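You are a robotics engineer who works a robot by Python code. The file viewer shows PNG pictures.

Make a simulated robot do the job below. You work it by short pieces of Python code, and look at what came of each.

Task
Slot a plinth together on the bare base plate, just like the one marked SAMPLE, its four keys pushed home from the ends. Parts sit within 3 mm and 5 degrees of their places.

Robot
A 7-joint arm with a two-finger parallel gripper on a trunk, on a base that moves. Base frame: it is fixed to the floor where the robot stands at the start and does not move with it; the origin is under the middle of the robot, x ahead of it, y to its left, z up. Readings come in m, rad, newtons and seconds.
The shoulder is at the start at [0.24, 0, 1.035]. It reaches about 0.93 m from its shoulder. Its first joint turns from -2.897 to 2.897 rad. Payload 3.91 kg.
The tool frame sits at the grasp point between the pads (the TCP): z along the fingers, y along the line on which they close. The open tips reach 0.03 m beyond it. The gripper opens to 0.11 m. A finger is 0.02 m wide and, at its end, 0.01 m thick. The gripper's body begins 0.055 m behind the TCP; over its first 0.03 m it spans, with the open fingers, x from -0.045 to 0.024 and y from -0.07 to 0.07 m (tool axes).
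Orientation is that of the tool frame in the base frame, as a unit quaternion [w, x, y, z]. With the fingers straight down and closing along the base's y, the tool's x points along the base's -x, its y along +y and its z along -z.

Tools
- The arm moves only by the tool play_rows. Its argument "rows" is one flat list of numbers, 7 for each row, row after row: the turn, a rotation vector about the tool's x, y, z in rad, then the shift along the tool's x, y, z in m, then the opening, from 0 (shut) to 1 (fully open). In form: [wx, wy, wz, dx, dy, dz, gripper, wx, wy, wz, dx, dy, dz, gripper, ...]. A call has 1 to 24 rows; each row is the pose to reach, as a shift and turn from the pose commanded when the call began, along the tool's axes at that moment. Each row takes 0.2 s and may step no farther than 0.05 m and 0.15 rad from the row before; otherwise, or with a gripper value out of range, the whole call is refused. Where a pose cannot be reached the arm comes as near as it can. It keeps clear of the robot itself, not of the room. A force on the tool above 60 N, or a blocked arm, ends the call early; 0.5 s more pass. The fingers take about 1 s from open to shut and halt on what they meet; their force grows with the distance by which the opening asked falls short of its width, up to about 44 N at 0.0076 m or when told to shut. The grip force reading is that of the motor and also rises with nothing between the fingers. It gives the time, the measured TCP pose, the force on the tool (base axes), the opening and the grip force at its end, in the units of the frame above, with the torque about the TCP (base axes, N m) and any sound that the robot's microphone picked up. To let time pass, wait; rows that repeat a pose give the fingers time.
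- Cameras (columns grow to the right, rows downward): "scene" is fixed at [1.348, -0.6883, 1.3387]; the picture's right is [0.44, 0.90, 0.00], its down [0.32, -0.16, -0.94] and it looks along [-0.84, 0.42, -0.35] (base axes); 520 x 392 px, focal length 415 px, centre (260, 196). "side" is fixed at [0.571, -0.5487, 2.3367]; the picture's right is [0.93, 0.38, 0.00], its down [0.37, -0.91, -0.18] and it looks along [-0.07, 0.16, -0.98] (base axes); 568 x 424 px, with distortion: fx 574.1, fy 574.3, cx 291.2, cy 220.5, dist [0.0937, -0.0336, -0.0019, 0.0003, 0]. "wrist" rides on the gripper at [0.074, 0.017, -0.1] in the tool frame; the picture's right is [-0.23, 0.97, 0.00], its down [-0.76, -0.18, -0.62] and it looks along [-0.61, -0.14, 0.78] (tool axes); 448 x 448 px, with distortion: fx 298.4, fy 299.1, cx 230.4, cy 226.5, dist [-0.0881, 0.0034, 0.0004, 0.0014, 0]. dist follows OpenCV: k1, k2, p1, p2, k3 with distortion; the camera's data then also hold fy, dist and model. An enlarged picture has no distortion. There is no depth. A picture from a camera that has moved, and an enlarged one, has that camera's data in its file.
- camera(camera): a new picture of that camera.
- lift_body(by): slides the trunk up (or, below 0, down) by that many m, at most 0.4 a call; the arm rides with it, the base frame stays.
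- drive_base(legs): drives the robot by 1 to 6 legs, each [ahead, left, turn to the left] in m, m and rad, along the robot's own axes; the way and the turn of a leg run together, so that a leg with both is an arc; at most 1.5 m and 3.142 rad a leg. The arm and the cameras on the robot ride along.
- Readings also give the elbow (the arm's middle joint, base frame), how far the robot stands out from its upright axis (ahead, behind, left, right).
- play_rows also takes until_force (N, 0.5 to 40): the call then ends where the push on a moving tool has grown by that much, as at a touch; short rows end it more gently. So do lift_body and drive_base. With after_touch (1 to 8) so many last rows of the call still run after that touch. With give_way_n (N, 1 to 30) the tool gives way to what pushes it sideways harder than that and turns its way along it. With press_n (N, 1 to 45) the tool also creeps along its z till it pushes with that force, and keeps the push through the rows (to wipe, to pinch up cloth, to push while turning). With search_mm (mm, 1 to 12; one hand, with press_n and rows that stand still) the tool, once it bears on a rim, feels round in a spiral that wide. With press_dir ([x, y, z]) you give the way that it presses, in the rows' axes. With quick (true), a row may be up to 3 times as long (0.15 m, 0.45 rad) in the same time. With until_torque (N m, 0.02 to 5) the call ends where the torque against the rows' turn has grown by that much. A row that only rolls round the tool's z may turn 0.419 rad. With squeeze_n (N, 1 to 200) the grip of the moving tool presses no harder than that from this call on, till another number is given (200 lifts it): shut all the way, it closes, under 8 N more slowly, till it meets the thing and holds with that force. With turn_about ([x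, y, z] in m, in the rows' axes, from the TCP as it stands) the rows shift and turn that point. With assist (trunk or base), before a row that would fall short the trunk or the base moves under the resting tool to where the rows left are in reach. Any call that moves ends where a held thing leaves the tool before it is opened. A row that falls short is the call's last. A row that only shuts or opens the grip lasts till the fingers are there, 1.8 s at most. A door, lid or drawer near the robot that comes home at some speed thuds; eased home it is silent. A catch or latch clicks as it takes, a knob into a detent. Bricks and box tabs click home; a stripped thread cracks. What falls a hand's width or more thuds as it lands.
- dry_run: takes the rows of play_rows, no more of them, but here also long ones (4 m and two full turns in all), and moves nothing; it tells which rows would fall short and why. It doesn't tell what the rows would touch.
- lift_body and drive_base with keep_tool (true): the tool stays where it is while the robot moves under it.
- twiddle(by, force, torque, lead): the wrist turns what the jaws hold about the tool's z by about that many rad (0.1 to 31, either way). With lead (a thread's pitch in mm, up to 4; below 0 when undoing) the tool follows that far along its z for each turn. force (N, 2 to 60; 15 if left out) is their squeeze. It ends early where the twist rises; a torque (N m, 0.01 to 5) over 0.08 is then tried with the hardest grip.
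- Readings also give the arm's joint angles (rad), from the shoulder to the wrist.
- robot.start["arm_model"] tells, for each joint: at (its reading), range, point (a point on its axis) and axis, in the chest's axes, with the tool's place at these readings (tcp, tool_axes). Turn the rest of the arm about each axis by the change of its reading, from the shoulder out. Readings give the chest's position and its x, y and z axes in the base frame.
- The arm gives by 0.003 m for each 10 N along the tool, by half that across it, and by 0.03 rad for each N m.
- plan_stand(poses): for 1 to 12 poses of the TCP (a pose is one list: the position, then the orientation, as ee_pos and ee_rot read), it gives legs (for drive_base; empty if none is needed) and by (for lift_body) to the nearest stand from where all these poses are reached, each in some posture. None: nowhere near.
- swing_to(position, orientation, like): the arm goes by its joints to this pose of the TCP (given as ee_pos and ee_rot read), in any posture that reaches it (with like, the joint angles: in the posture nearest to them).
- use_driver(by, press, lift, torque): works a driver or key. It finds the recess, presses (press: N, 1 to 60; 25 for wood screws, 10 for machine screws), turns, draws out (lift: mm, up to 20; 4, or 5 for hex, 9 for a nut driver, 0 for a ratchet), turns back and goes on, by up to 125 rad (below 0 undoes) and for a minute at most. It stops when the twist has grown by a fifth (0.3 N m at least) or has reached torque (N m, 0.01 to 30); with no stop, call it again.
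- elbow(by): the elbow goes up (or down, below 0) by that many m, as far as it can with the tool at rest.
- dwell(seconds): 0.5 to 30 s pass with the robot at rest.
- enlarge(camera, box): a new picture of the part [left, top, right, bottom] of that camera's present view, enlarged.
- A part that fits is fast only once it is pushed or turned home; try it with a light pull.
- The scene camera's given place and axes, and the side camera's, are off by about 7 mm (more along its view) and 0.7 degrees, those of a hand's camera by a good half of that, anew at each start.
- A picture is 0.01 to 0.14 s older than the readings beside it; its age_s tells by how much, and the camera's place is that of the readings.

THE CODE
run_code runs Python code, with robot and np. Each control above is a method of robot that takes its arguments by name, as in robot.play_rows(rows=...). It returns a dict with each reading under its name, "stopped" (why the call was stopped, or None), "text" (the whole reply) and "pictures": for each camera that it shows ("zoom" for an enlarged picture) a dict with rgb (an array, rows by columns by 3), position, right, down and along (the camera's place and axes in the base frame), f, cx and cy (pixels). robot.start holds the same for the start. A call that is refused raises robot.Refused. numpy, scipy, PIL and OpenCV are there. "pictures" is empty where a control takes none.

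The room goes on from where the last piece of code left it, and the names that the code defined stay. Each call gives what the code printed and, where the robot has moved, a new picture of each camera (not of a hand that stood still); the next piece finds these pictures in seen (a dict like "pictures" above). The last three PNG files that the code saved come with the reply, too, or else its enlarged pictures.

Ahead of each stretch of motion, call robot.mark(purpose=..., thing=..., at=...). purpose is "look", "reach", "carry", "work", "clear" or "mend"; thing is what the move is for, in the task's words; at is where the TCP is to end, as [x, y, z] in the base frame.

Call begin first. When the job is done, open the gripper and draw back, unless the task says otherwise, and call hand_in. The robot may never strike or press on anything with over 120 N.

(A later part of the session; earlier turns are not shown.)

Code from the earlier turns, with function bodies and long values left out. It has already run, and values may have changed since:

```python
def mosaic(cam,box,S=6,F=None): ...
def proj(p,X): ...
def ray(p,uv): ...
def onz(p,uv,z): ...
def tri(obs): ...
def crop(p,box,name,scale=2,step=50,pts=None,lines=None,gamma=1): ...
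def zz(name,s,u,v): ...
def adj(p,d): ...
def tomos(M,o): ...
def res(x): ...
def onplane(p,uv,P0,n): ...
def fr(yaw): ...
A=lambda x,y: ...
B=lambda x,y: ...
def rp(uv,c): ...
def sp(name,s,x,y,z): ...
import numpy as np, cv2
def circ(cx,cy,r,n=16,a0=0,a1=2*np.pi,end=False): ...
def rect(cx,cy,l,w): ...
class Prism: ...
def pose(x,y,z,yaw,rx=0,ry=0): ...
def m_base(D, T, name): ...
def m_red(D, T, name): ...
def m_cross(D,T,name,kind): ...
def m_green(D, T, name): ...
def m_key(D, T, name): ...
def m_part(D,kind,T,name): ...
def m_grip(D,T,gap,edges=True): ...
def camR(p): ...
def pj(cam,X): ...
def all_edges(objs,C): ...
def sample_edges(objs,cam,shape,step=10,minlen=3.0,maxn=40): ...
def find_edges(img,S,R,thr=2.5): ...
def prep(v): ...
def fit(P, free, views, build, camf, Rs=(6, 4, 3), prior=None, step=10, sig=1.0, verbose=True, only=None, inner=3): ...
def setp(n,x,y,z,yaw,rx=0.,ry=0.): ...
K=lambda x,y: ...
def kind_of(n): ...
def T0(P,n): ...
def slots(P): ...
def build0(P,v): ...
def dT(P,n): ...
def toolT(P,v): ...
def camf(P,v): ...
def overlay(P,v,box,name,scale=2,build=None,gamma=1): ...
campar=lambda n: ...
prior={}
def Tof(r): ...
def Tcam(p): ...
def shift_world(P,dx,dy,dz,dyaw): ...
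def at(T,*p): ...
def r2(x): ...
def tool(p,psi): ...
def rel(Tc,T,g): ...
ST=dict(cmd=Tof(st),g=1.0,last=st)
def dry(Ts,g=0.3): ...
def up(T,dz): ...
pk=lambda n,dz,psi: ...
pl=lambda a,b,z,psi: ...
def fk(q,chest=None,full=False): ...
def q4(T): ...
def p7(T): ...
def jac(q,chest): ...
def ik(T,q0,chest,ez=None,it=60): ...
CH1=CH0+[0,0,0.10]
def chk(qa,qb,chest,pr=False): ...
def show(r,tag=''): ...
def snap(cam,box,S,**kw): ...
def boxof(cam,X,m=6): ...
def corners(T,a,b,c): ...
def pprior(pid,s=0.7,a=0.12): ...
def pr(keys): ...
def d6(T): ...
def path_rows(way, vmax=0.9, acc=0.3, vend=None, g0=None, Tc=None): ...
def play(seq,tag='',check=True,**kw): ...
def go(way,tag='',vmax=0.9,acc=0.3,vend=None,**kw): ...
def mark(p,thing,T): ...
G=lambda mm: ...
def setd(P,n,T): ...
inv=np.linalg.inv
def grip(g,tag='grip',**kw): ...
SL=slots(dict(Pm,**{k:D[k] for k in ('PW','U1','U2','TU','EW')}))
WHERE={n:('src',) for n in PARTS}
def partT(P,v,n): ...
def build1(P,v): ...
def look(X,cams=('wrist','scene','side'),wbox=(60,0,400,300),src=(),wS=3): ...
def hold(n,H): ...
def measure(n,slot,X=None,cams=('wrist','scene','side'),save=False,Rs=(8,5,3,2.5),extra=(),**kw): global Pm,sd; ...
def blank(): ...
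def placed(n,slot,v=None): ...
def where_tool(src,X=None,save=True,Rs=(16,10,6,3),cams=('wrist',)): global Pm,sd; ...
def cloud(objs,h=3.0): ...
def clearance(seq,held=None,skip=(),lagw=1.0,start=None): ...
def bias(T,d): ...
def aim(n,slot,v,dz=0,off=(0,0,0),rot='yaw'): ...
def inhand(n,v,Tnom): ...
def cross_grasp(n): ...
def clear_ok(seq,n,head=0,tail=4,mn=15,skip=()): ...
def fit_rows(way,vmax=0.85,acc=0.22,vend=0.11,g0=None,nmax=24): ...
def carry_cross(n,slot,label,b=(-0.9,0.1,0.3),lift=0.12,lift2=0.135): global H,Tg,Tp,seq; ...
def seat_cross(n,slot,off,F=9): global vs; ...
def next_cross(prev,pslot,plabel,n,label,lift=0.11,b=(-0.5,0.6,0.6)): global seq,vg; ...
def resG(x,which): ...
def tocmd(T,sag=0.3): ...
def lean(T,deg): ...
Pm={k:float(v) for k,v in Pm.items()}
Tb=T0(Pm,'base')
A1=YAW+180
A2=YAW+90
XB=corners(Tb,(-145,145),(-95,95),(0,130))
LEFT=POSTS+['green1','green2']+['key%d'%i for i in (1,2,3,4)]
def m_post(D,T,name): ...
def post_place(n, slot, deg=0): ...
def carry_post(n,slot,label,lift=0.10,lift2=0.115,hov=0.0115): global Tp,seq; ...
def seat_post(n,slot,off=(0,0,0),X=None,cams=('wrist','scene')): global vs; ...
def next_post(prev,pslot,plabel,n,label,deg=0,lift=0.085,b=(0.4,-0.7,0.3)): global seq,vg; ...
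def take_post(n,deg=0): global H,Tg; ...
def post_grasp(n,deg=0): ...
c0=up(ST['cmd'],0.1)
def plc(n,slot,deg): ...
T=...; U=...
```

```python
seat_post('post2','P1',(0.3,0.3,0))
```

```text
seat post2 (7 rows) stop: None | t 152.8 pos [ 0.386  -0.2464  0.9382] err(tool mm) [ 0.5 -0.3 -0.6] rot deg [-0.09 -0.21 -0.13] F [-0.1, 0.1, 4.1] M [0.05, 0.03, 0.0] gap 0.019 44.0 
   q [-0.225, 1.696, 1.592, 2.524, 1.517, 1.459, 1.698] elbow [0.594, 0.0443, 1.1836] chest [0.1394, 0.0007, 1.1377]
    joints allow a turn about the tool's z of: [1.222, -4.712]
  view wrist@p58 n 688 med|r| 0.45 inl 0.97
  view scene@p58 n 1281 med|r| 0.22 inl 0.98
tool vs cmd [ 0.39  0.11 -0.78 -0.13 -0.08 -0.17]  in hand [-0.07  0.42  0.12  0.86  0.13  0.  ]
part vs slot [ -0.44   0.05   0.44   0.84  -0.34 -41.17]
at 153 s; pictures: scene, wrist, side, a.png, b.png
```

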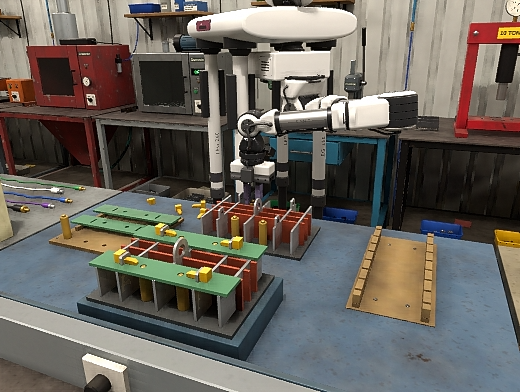

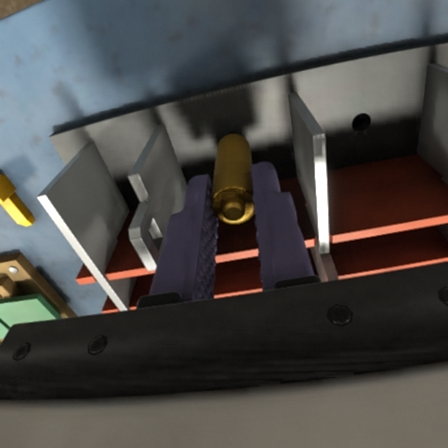

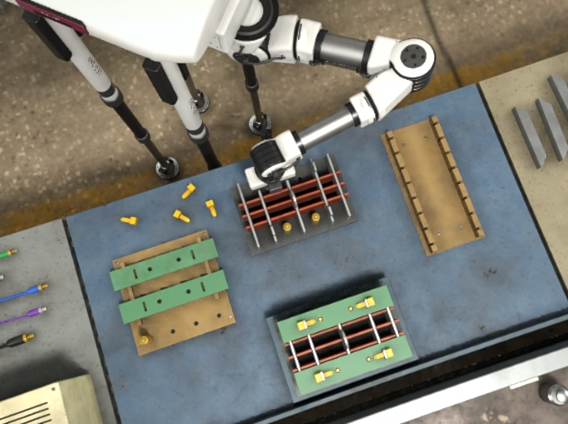

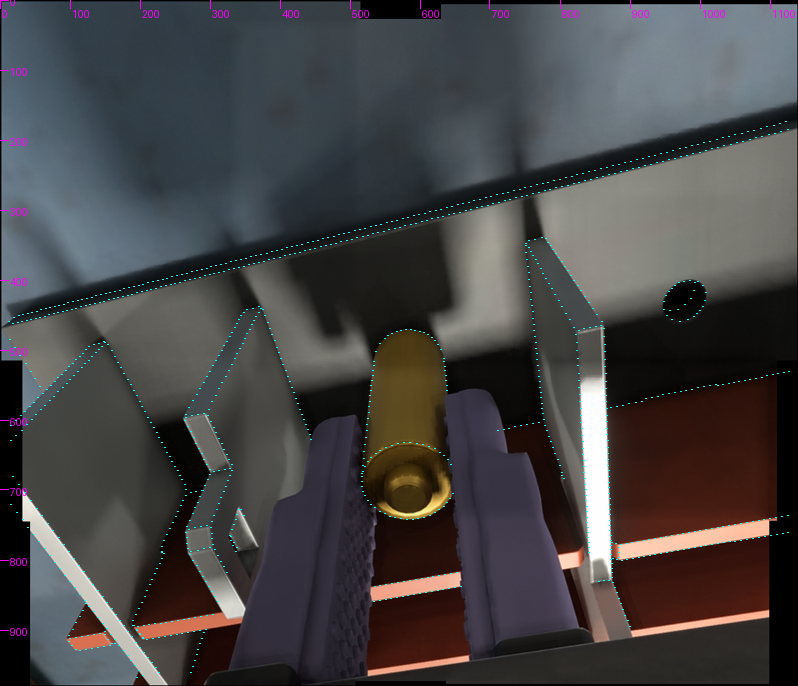

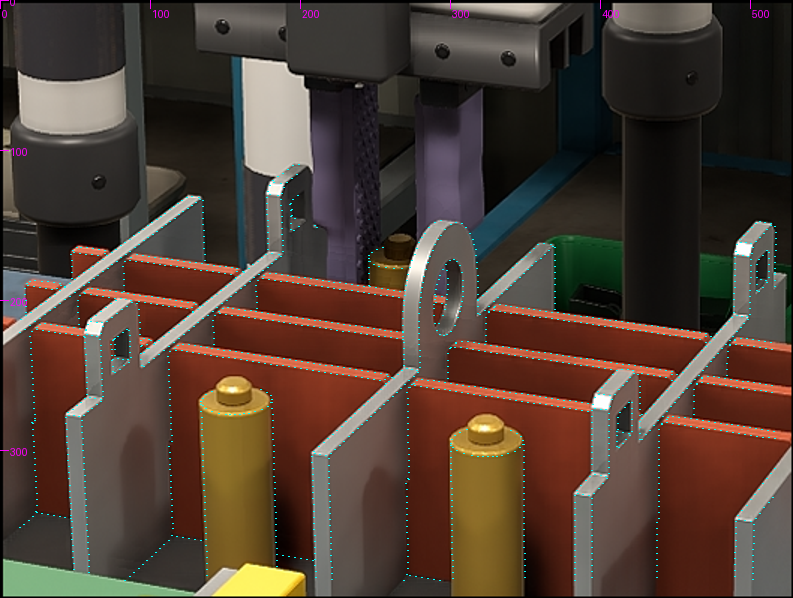

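```python
next_post('post2','P1','third brass post','post1','fourth brass post',deg=13,lift=0.095,b=(0.5,0,1.0))
```

```text
clearance hand [0, 1, 4, 19, 44, 51, 53, 60, 60, 60, 60, 60, 60, 60, 58, 46, 36, 21, 10, 9, 9, 9]
open (1 rows) stop: None | t 154.0 pos [ 0.386  -0.2463  0.9382] err(tool mm) [ 0.6 -0.2 -0.6] rot deg [-0.09 -0.21 -0.24] F [0.5, 0.5, -0.8] M [-0.01, 0.01, -0.02] gap 0.0257 0.0 
   q [-0.227, 1.696, 1.59, 2.525, 1.517, 1.457, 1.698] elbow [0.5966, 0.0449, 1.1843] chest [0.1395, 0.0006, 1.1376]
    mean force: [0.33, 0.11, 0.02] / joints allow a turn about the tool's z of: [1.222, -4.712]
to post1 (21 rows) stop: None | t 158.6 pos [ 0.2581 -0.7168  0.9399] err(tool mm) [-1.1 -1.3  0.3] rot deg [-0.05 -0.14  0.1 ] F [1.0, 0.7, -0.3] M [-0.05, -0.03, -0.01] gap 0.0379 0.1 
   q [1.089, 1.648, 1.745, 0.826, 1.279, 1.3, 0.543] elbow [0.3751, -0.3368, 1.1614] chest [0.1395, 0.0006, 1.1376]
    joints allow a turn about the tool's z of: [2.443, -3.665]
  view wrist@p60 n 222 med|r| 0.33 inl 0.99
tool vs cmd [-0.82 -0.75  1.67 -0.05 -0.15 -0.01]
tool vs ideal [-1.32 -0.75  0.67 -0.05 -0.15 -0.01]
at 159 s; pictures: scene, wrist, side, a.png
```

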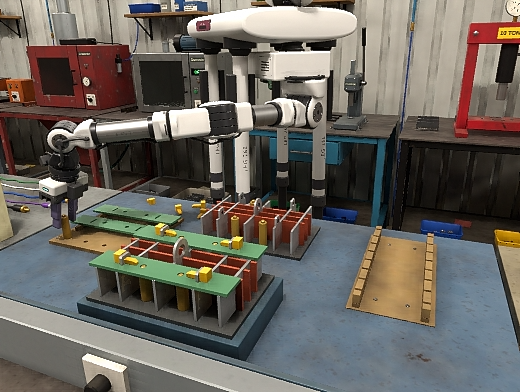

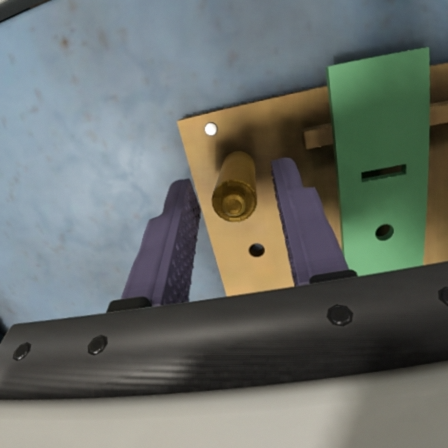

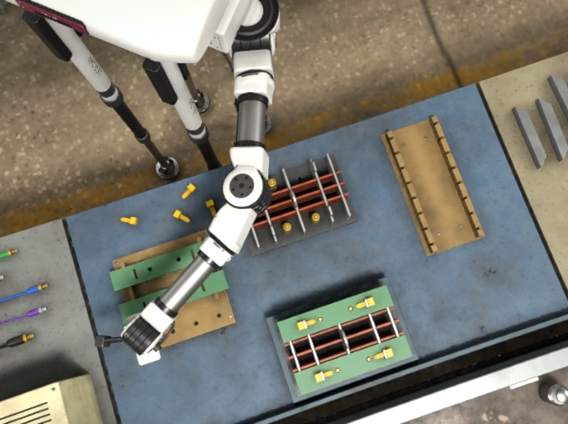

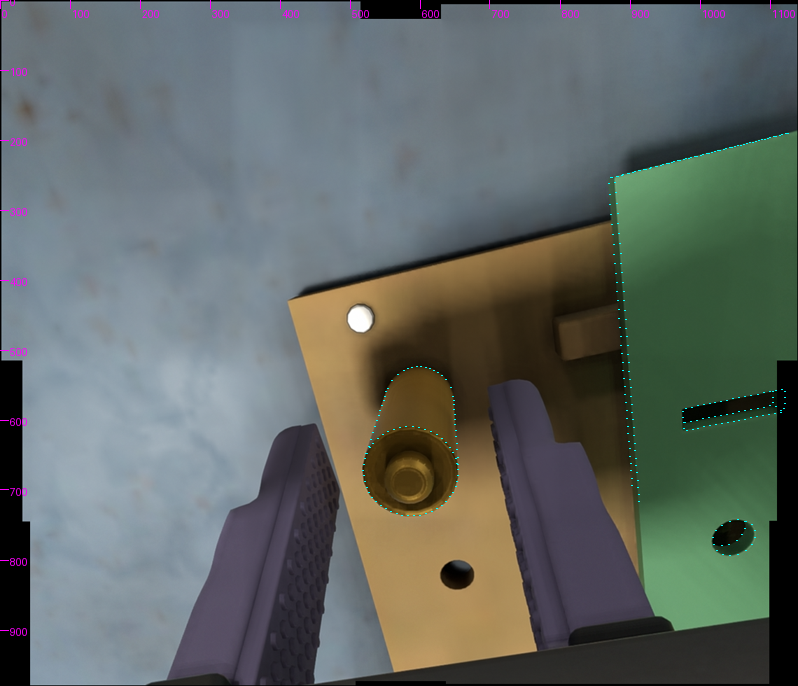

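```python
take_post('post1',13)
carry_post('post1','P0','fourth brass post',lift=0.07,lift2=0.145,hov=0.012)
vs=measure('post1','P0',X=corners(Tb,(-80,125),(0,95),(0,90)),cams=('wrist','scene','side'),save=True,Rs=(12,8,5,3))
```

```text
grip (1 rows) stop: None | t 159.4 pos [ 0.258  -0.7167  0.9399] err(tool mm) [-1.1 -1.2  0.3] rot deg [-0.05 -0.14  0.1 ] F [-0.8, 1.1, -0.1] M [0.02, 0.02, -0.01] gap 0.019 44.0 
   q [1.089, 1.648, 1.745, 0.826, 1.279, 1.302, 0.543] elbow [0.3751, -0.3368, 1.1614] chest [0.1395, 0.0006, 1.1376]
    mean force: [-0.28, 0.2, 0.19] / joints allow a turn about the tool's z of: [2.443, -3.665]
 clearance part [45, 44, 45, 52, 57, 59, 60, 60, 60, 60, 60, 54, 53, 54, 43, 42, 47, 28, 19, 17, 17, 14, 8, 8]
 clearance hand [43, 48, 60, 60, 60, 60, 60, 60, 60, 60, 60, 60, 60, 60, 60, 60, 60, 56, 35, 25, 11, 7, 7, 7]
carry post1 (23 rows) stop: None | t 164.4 pos [ 0.4465 -0.1921  0.9487] err(tool mm) [0.6 0.2 0.5] rot deg [ 0.07 -0.1   0.  ] F [-0.1, 0.4, -1.0] M [0.02, -0.01, -0.02] gap 0.019 43.8 
   q [-0.665, 1.632, 1.55, 2.512, 1.393, 1.346, 0.593] elbow [0.5449, 0.1946, 1.16] chest [0.1403, 0.0009, 1.1368]
    joints allow a turn about the tool's z of: [2.443, -3.665]
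  view wrist@p62 n 939 med|r| 0.47 inl 0.96
  view scene@p62 n 1519 med|r| 0.23 inl 0.97
  view side@p62 n 1416 med|r| 0.36 inl 0.94
tool vs cmd [ 0.79  0.14  1.05  0.01 -0.03 -0.09]  in hand [-0.05 -0.1  -0.15 -0.07  0.26  0.  ]
part vs slot [ -1.07   0.1   11.31   0.05   0.25 -41.24]
at 164 s; pictures: scene, wrist, side, a.png, b.png, c.png
```

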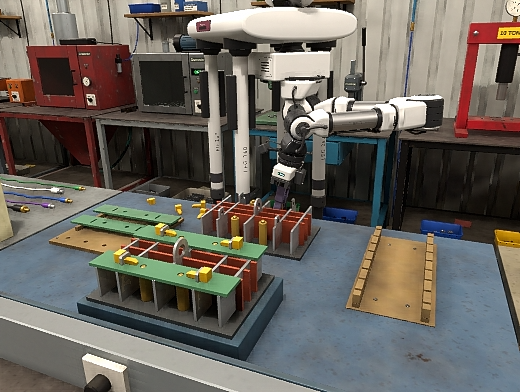

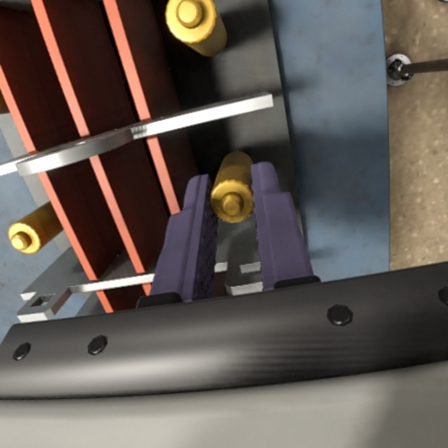

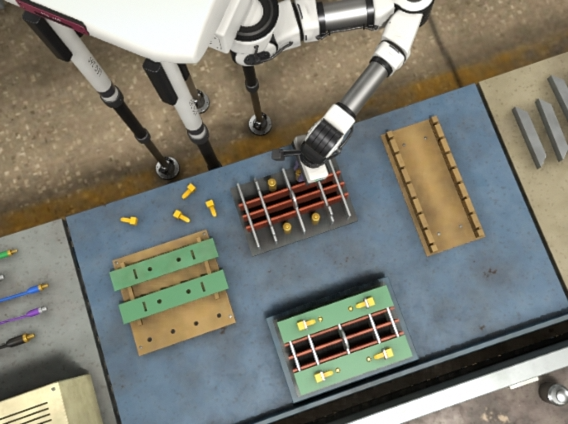

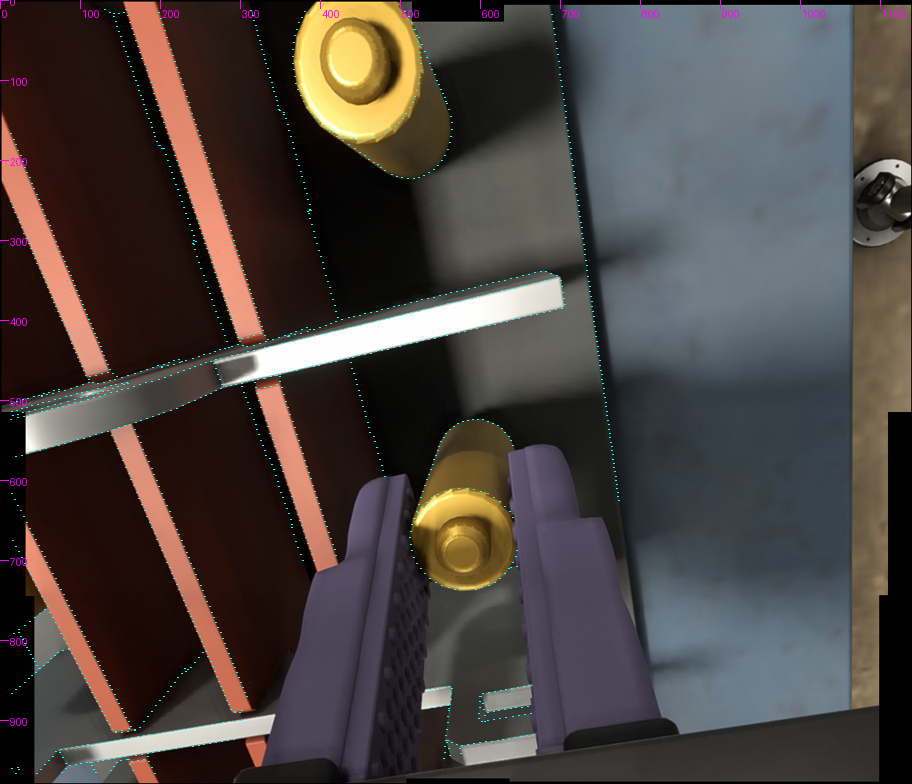

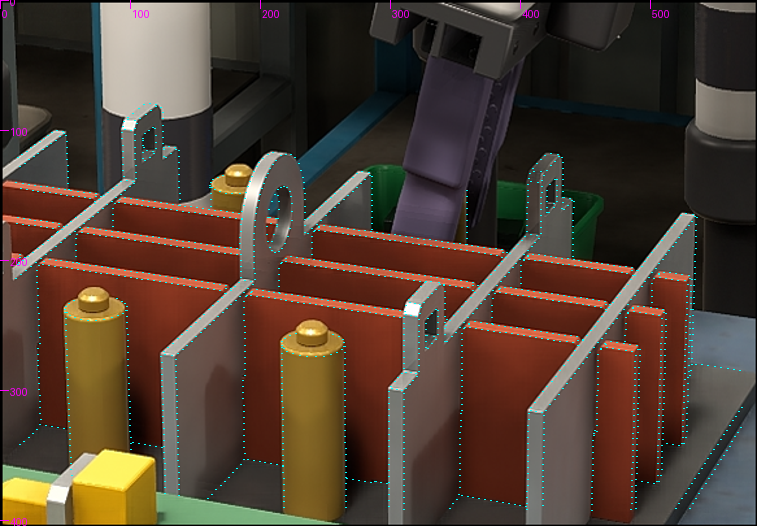

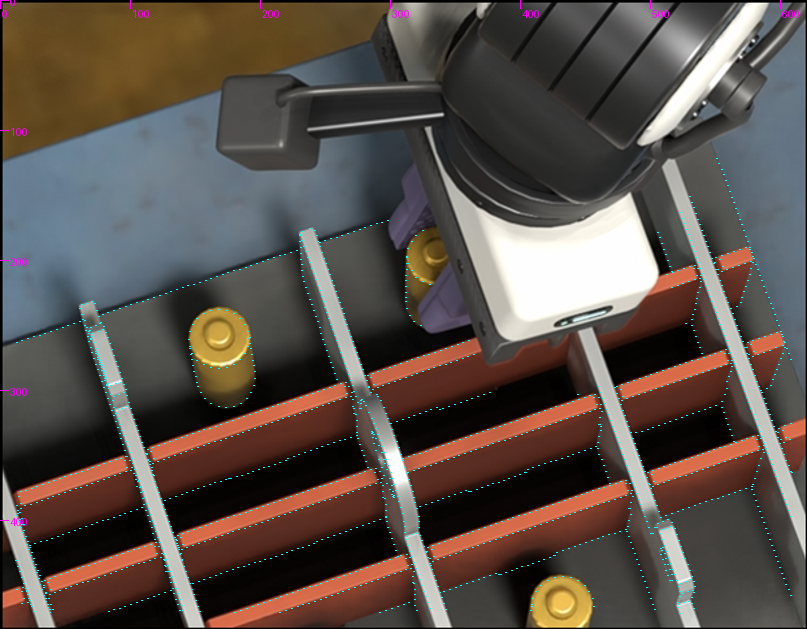

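```python
seat_post('post1','P0',(-0.3,0.05,0),cams=('wrist','side'))
```

```text
seat post1 (7 rows) stop: None | t 166.1 pos [ 0.4476 -0.1914  0.9377] err(tool mm) [ 0.5  0.  -1.1] rot deg [ 0.07 -0.1   0.  ] F [0.1, 0.4, 4.2] M [-0.04, 0.05, 0.0] gap 0.019 43.9 
   q [-0.667, 1.621, 1.587, 2.51, 1.428, 1.333, 0.6] elbow [0.5448, 0.1991, 1.1548] chest [0.1401, 0.001, 1.1369]
    joints allow a turn about the tool's z of: [2.443, -3.665]
  view wrist@p63 n 825 med|r| 0.50 inl 0.92
  view side@p63 n 1004 med|r| 0.27 inl 0.94
tool vs cmd [ 0.67 -0.08 -0.66  0.   -0.02 -0.1 ]  in hand [ 0.01 -0.   -0.2   0.08  0.18 -0.  ]
part vs slot [  0.3   -0.13   0.38   0.17   0.13 -41.24]
at 166 s; pictures: scene, wrist, side, a.png, b.png
```

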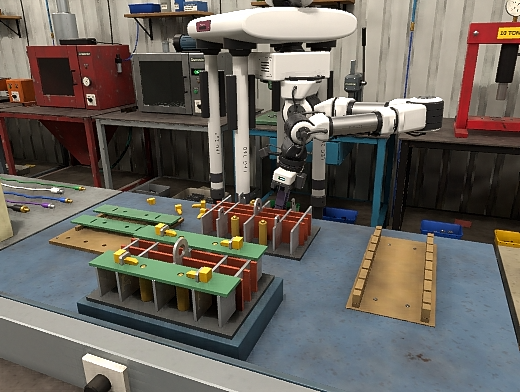

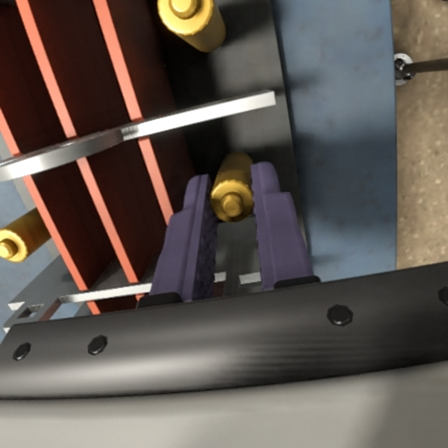

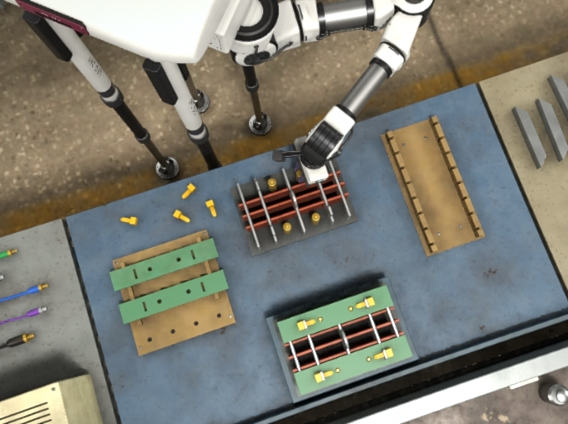

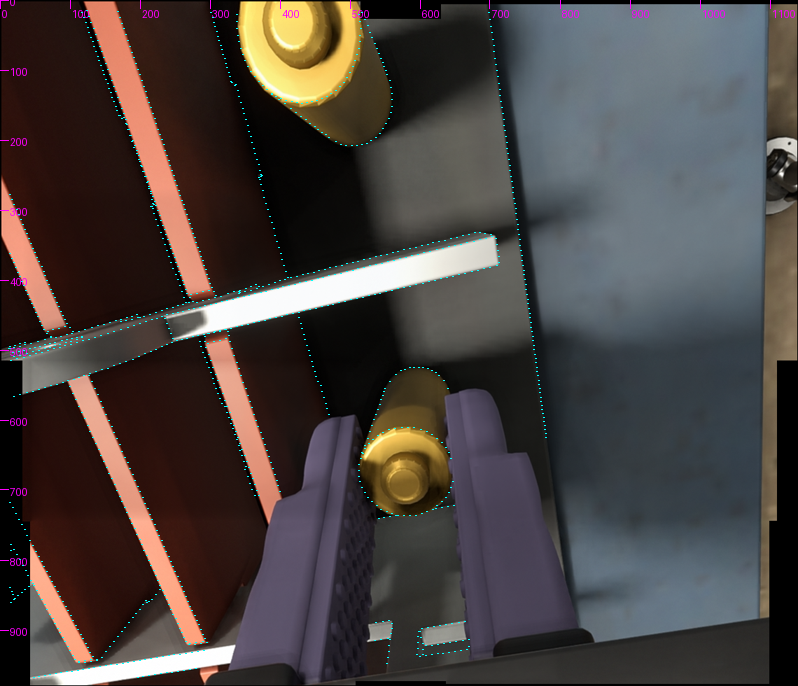

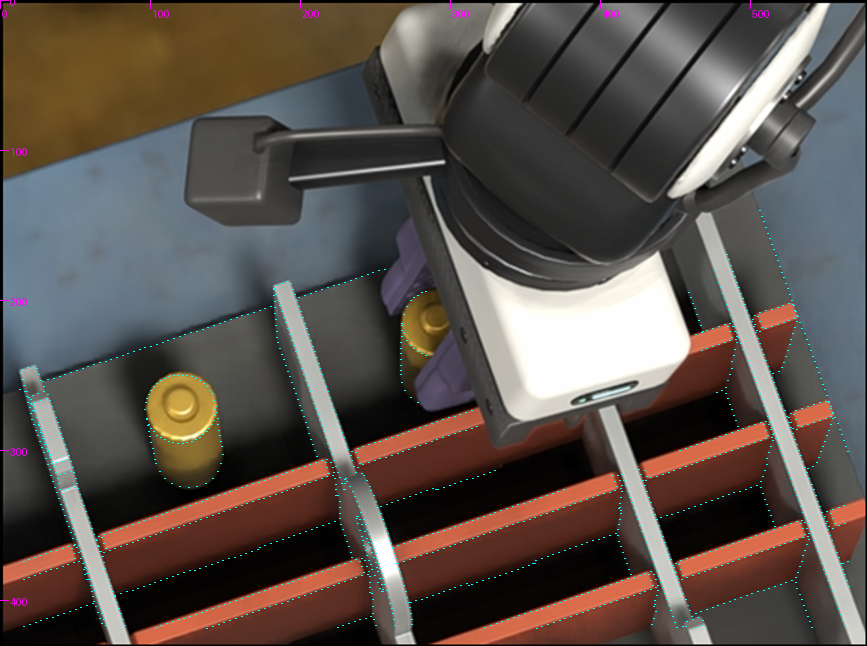

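```python
placed('post1','P0',vs[0])
def green_grasp(n): return tool(at(T0(Pm,n),-15,0,30),A1)
Tc=ST['cmd'].copy(); Tg=bias(green_grasp('green1'),(0,-0.3,0.7))
seq=fit_rows([(up(Tc,0.095),G(26),0.03),(up(Tg,0.115),G(66),0.07),(Tg,G(66),0)],vmax=0.85,acc=0.25,vend=0.1,g0=G(26))
seq=[(T,G(66) if i>=4 else G(26)) for i,(T,g) in enumerate(seq)]
clear_ok(seq,None,head=4,tail=5,mn=12)
mark('clear','fourth brass post',up(Tc,0.06))
grip(G(26),'open')
mark('reach','first green strip',Tg)
play(seq,'to green1')
vg=where_tool(LEFT,X=corners(T0(Pm,'green1'),(-135,135),(-30,30),(0,60)),cams=('wrist','scene'))
print('tool vs ideal',d6(inv(green_grasp('green1'))@toolT(Pm,vg[0])))
overlay(Pm,dict(vg[1],fedges=True),None,'b.png',2,build=build1)
```

```text
clearance hand [1, 1, 9, 23, 33, 37, 50, 51, 60, 60, 60, 60, 60, 60, 60, 45, 26, 13, 8, 8, 8]
open (1 rows) stop: None | t 167.3 pos [ 0.4476 -0.1914  0.9377] err(tool mm) [ 0.5  0.  -1.1] rot deg [ 0.07 -0.1   0.  ] F [0.5, -0.3, 0.0] M [-0.04, 0.0, 0.02] gap 0.0257 0.1 
   q [-0.667, 1.621, 1.585, 2.51, 1.426, 1.333, 0.599] elbow [0.5448, 0.1991, 1.1548] chest [0.1403, 0.0009, 1.1368]
    mean force: [-0.15, -0.17, 0.18] / joints allow a turn about the tool's z of: [2.443, -3.665]
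to green1 (20 rows) stop: None | t 171.8 pos [ 0.1994 -0.5458  0.9105] err(tool mm) [0.6 0.7 0.3] rot deg [-0.12  0.32 -0.12] F [0.0, -0.1, -0.1] M [0.01, 0.0, -0.01] gap 0.0659 0.1 
   q [0.855, 1.751, 1.799, 1.625, 1.396, 1.332, -0.019] elbow [0.446, -0.2903, 1.1937] chest [0.1403, 0.0009, 1.1365]
    joints allow a turn about the tool's z of: [2.967, -3.142]
  view wrist@p65 n 214 med|r| 0.31 inl 1.00
  view scene@p65 n 447 med|r| 0.23 inl 0.96
tool vs cmd [ 0.31  0.32  0.68 -0.16  0.31 -0.24]
tool vs ideal [ 0.31  0.62 -0.02 -0.16  0.31 -0.24]
at 172 s; pictures: scene, wrist, side, a.png, b.png
```

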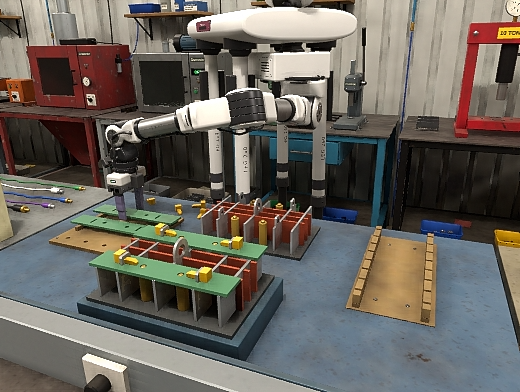

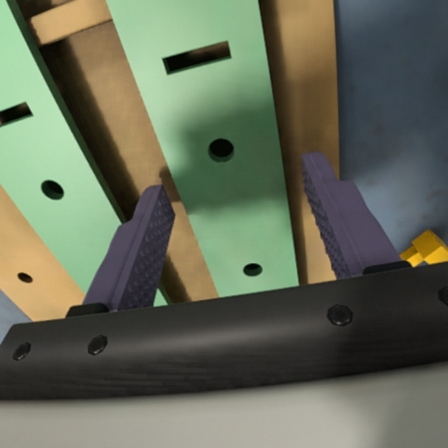

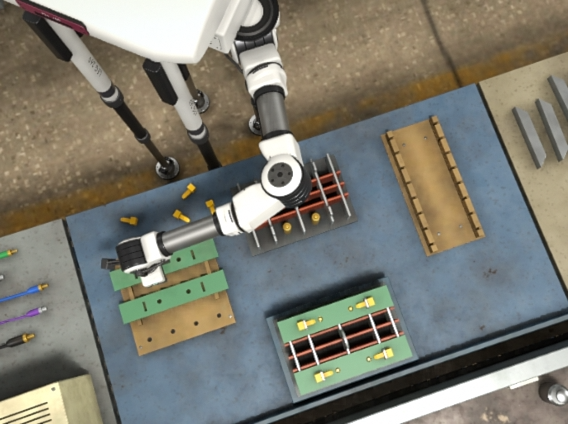

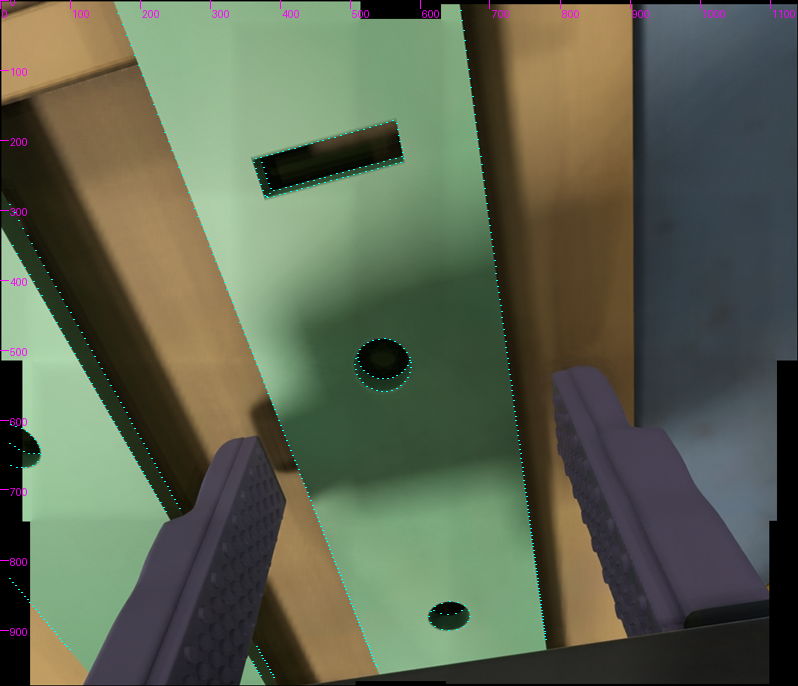

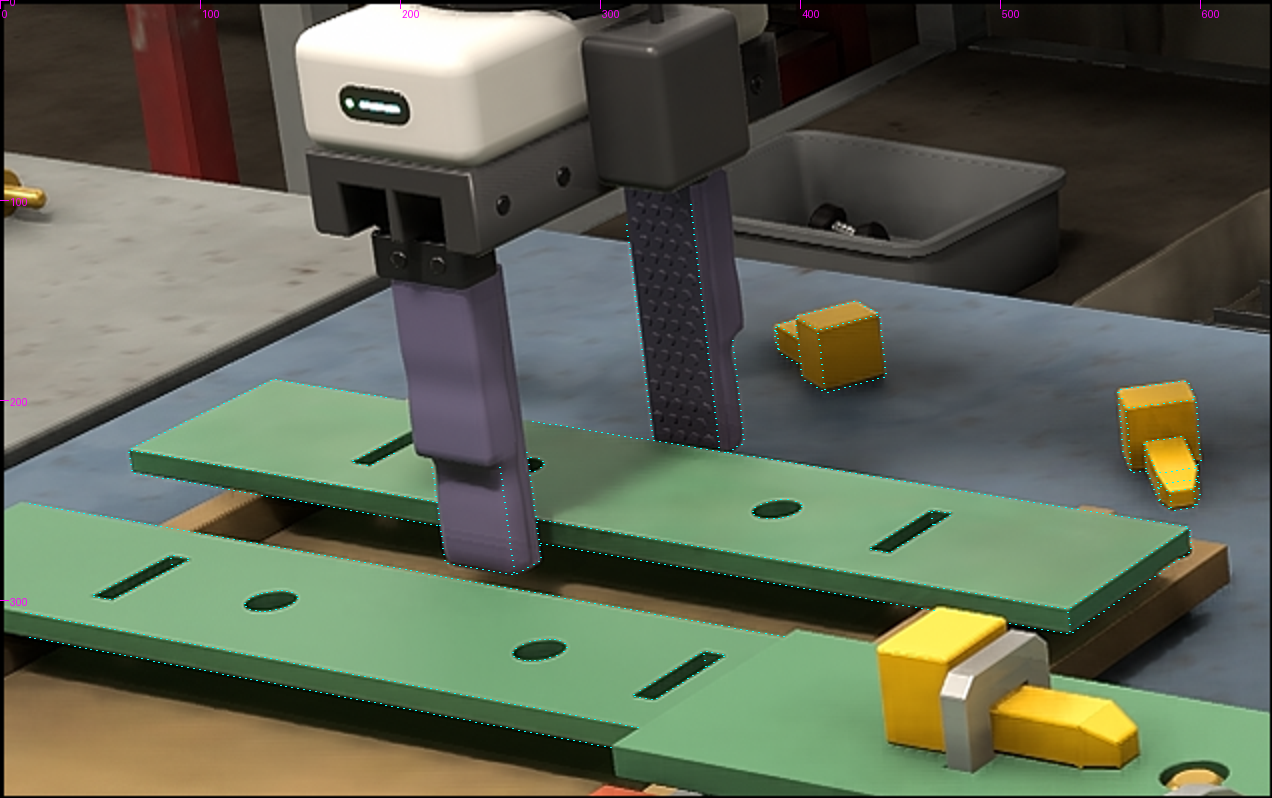

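```python
vv=look(XB,cams=('scene','side'))
setd(Pm,vv[0]['pid'],dT(Pm,vg[0]['pid']))
PL=[n for n,w_ in WHERE.items() if w_[0]=='placed']
fr_=[]
for n in PL:
    js=(0,1,2) if n.startswith('post') else (0,1,2,3,5)
    if n.startswith('post'): Pm['at_%s.3'%n]=Pm['at_%s.4'%n]=0.
    fr_+=['at_%s.%d'%(n,j) for j in js]
Pm,sd=fit(Pm,fr_,vv,build1,camf,Rs=(4,3,2.5),prior=prior)
for n in PL: print(n,WHERE[n][1],np.round([Pm['at_%s.%d'%(n,j)] for j in range(6)],2))
Tg=ST['cmd'].copy(); H=inhand('green1',vg[0],green_grasp('green1')); H[:3,:3]=(inv(toolT(Pm,vg[0]))@T0(Pm,'green1'))[:3,:3]
r=grip(0.0); assert 0.046<r['finger_gap']<0.052
hid=hold('green1',H)
Tp=Tb@SL['G0'][1]@inv(H)
mark('carry','first green strip',Tp)
r=go([(up(Tg,0.025),0,0)],'lift',acc=0.1)
vs=measure('green1','G0',X=corners(T0(Pm,'green1'),(-135,135),(-30,30),(0,60)),cams=('wrist','scene'),save=True,src=('green2','key1','key2','key3','key4'))
```

```text
view scene@p65 n 1981 med|r| 0.18 inl 0.98
  view side@p65 n 1646 med|r| 0.18 inl 0.91
plain1 C0 [-0.   -0.89  0.5  -0.19 -0.02  0.12]
red1 R0 [-0.39  0.14  0.43  0.04 -0.01  0.15]
plain2 C4 [-0.64 -0.6   0.65 -0.09  0.03  0.17]
eye1 C3 [-0.42  0.07  0.63 -0.08 -0.01  0.06]
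red2 R1 [-0.32  0.01  0.49  0.06  0.01  0.21]
eye2 C1 [ 0.69 -0.26  0.51 -0.04  0.01  0.11]
ring C2 [ 0.47 -0.03  0.54  0.03  0.   -0.13]
red3 R2 [-0.25  0.02  0.42  0.01  0.01  0.2 ]
post1 P0 [  0.1    0.05  -0.04   0.     0.   -41.24]
post2 P1 [ -0.28  -0.05   0.02   0.     0.   -41.17]
post3 P3 [ -0.39   0.25   0.12   0.     0.   -41.16]
post4 P2 [  0.45   0.28   0.18   0.     0.   -41.18]
grip (1 rows) stop: None | t 173.0 pos [ 0.1996 -0.5461  0.9105] err(tool mm) [0.7 0.3 0.3] rot deg [-0.15  0.07 -0.23] F [0.9, 0.9, -0.7] M [-0.05, 0.01, 0.05] gap 0.0497 44.0 
   q [0.859, 1.751, 1.799, 1.621, 1.395, 1.335, -0.017] elbow [0.4445, -0.2927, 1.1969] chest [0.1403, 0.0009, 1.1365]
    mean force: [0.3, -0.05, 0.06] / joints allow a turn about the tool's z of: [2.967, -3.142]
lift (5 rows) stop: None | t 174.3 pos [ 0.2004 -0.546   0.9344] err(tool mm) [ 0.  -0.2  1.4] rot deg [-0.23  0.28 -0.23] F [0.2, 0.2, -5.3] M [-0.04, 0.08, -0.02] gap 0.0497 44.1 
   q [0.852, 1.782, 1.766, 1.621, 1.363, 1.367, -0.01] elbow [0.4477, -0.289, 1.2032] chest [0.1404, 0.0006, 1.1365]
    joints allow a turn about the tool's z of: [2.967, -3.142]
  view wrist@p67 n 280 med|r| 0.28 inl 0.99
  view scene@p67 n 428 med|r| 0.21 inl 0.97
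tool vs cmd [ 1.05 -0.36  1.45 -0.14  0.32 -0.2 ]  in hand [ 0.1  -0.19  0.51  0.01  0.12 -0.11]
part vs slot [-361.19 -105.02  -21.52    0.03    0.11    0.01]
at 174 s; pictures: scene, wrist, side, a.png, b.png
```

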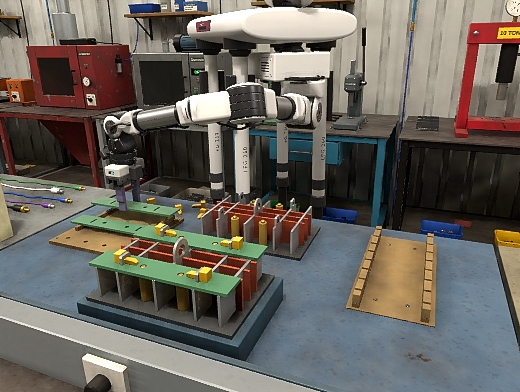

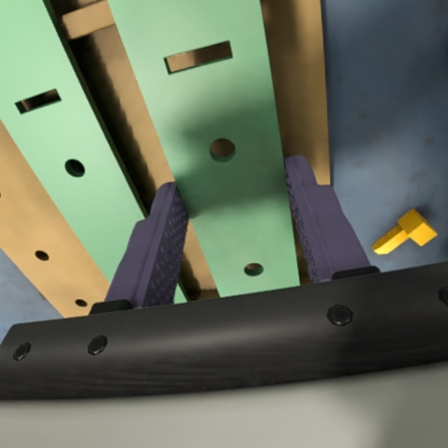

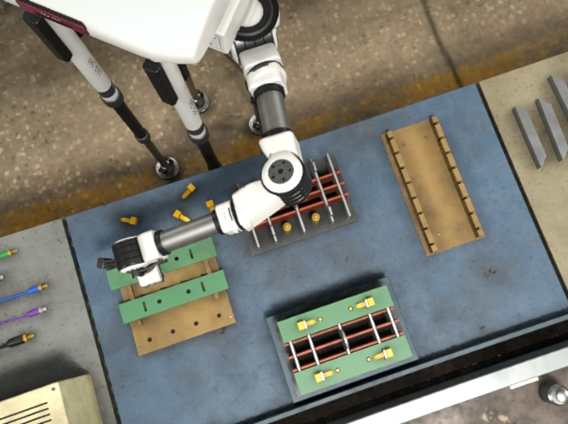

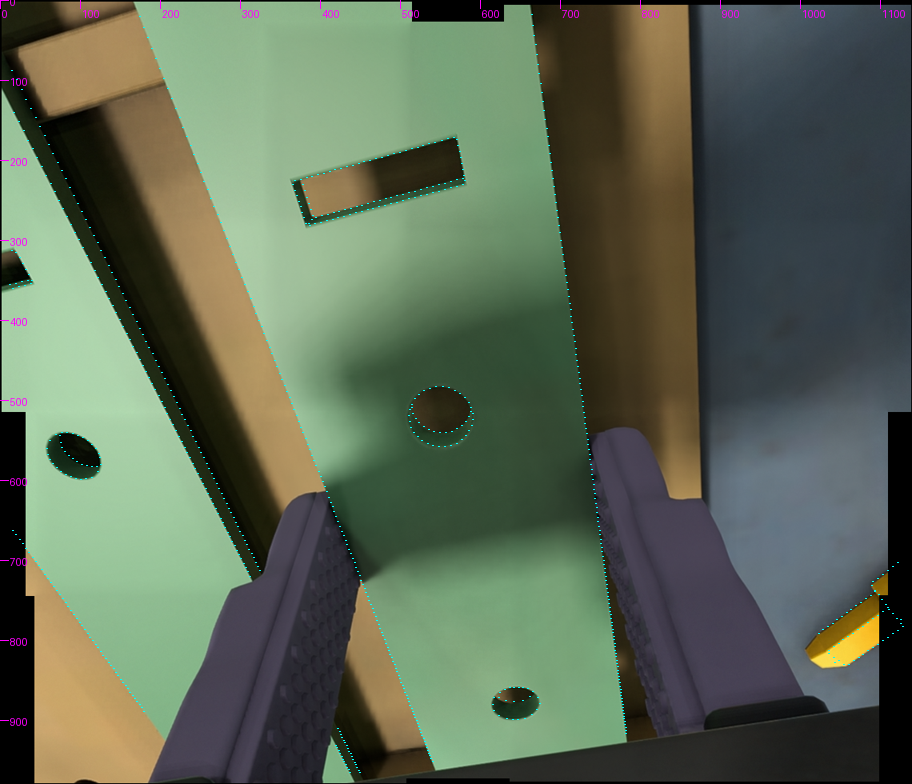

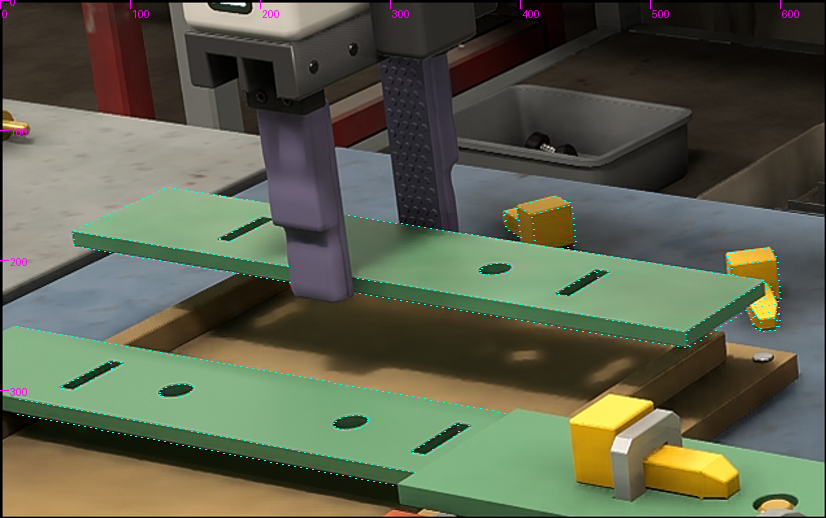

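```python
def eye_target(side):
    v=dict(where=WHERE); Tbi=inv(T0(Pm,'base'))
    a=(Tbi@partT(Pm,v,'eye1')@pose(-side*60,0,80,0))[:3,3]*1000; b=(Tbi@partT(Pm,v,'eye2')@pose(-side*60,0,80,0))[:3,3]*1000
    print('eyes',a,b)
    return pose((a[0]+b[0])/2,(a[1]+b[1])/2,60.1,np.degrees(np.arctan2(a[1]-b[1],a[0]-b[0])))
Hm=WHERE['green1'][1]@dT(Pm,WHERE['green1'][2])
Tt=eye_target(1); Tp=up(Tb@Tt@inv(Hm),0.0008)
Tc=ST['cmd'].copy(); Tu=Tc.copy(); Tu[2,3]=Tp[2,3]+0.07
seq=fit_rows([(Tu,0,0.06),(up(Tp,0.07),0,0.03),(up(Tp,0.027),0,0)],vmax=0.7,acc=0.18,vend=0.09,g0=0)
clear_ok(seq,'green1',head=1,tail=5,mn=15)
play(seq,'carry green1')
vs=measure('green1','G0',X=XB,save=True,Rs=(12,8,5,3))
print('target',d6(inv(SL['G0'][1])@Tt))
```

```text
eyes [75.1195 60.4319 80.6196] [-75.3197  59.2932  80.5253]
 clearance part [40, 43, 52, 60, 60, 60, 60, 58, 54, 50, 34, 34, 34, 36, 38, 36, 29, 18, 10, 6, 5]
 clearance hand [32, 37, 47, 60, 60, 60, 60, 60, 60, 60, 60, 60, 49, 48, 48, 35, 24, 15, 10, 8, 7]
carry green1 (20 rows) stop: None | t 178.6 pos [ 0.4021 -0.231   0.9825] err(tool mm) [0.9 0.2 1.6] rot deg [-0.07 -0.03 -0.11] F [1.5, -0.5, -5.9] M [-0.08, 0.06, -0.01] gap 0.0497 44.3 
   q [-0.332, 1.772, 1.442, 2.52, 1.346, 1.48, 0.222] elbow [0.5865, 0.0839, 1.2136] chest [0.1403, 0.0003, 1.1351]
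    joints allow a turn about the tool's z of: [2.793, -3.316]
  view wrist@p68 n 746 med|r| 0.39 inl 0.96
  view scene@p68 n 2142 med|r| 0.20 inl 0.97
  view side@p68 n 2225 med|r| 0.17 inl 0.95
tool vs cmd [ 0.63  0.05  1.93 -0.17  0.04 -0.04]  in hand [ 0.06 -0.18  0.57  0.02  0.17 -0.12]
part vs slot [-0.79  0.01 26.39  0.18  0.09  0.46]
target [-0.1  -0.14  0.46  0.    0.    0.43]
at 179 s; pictures: scene, wrist, side, a.png, b.png, c.png
```

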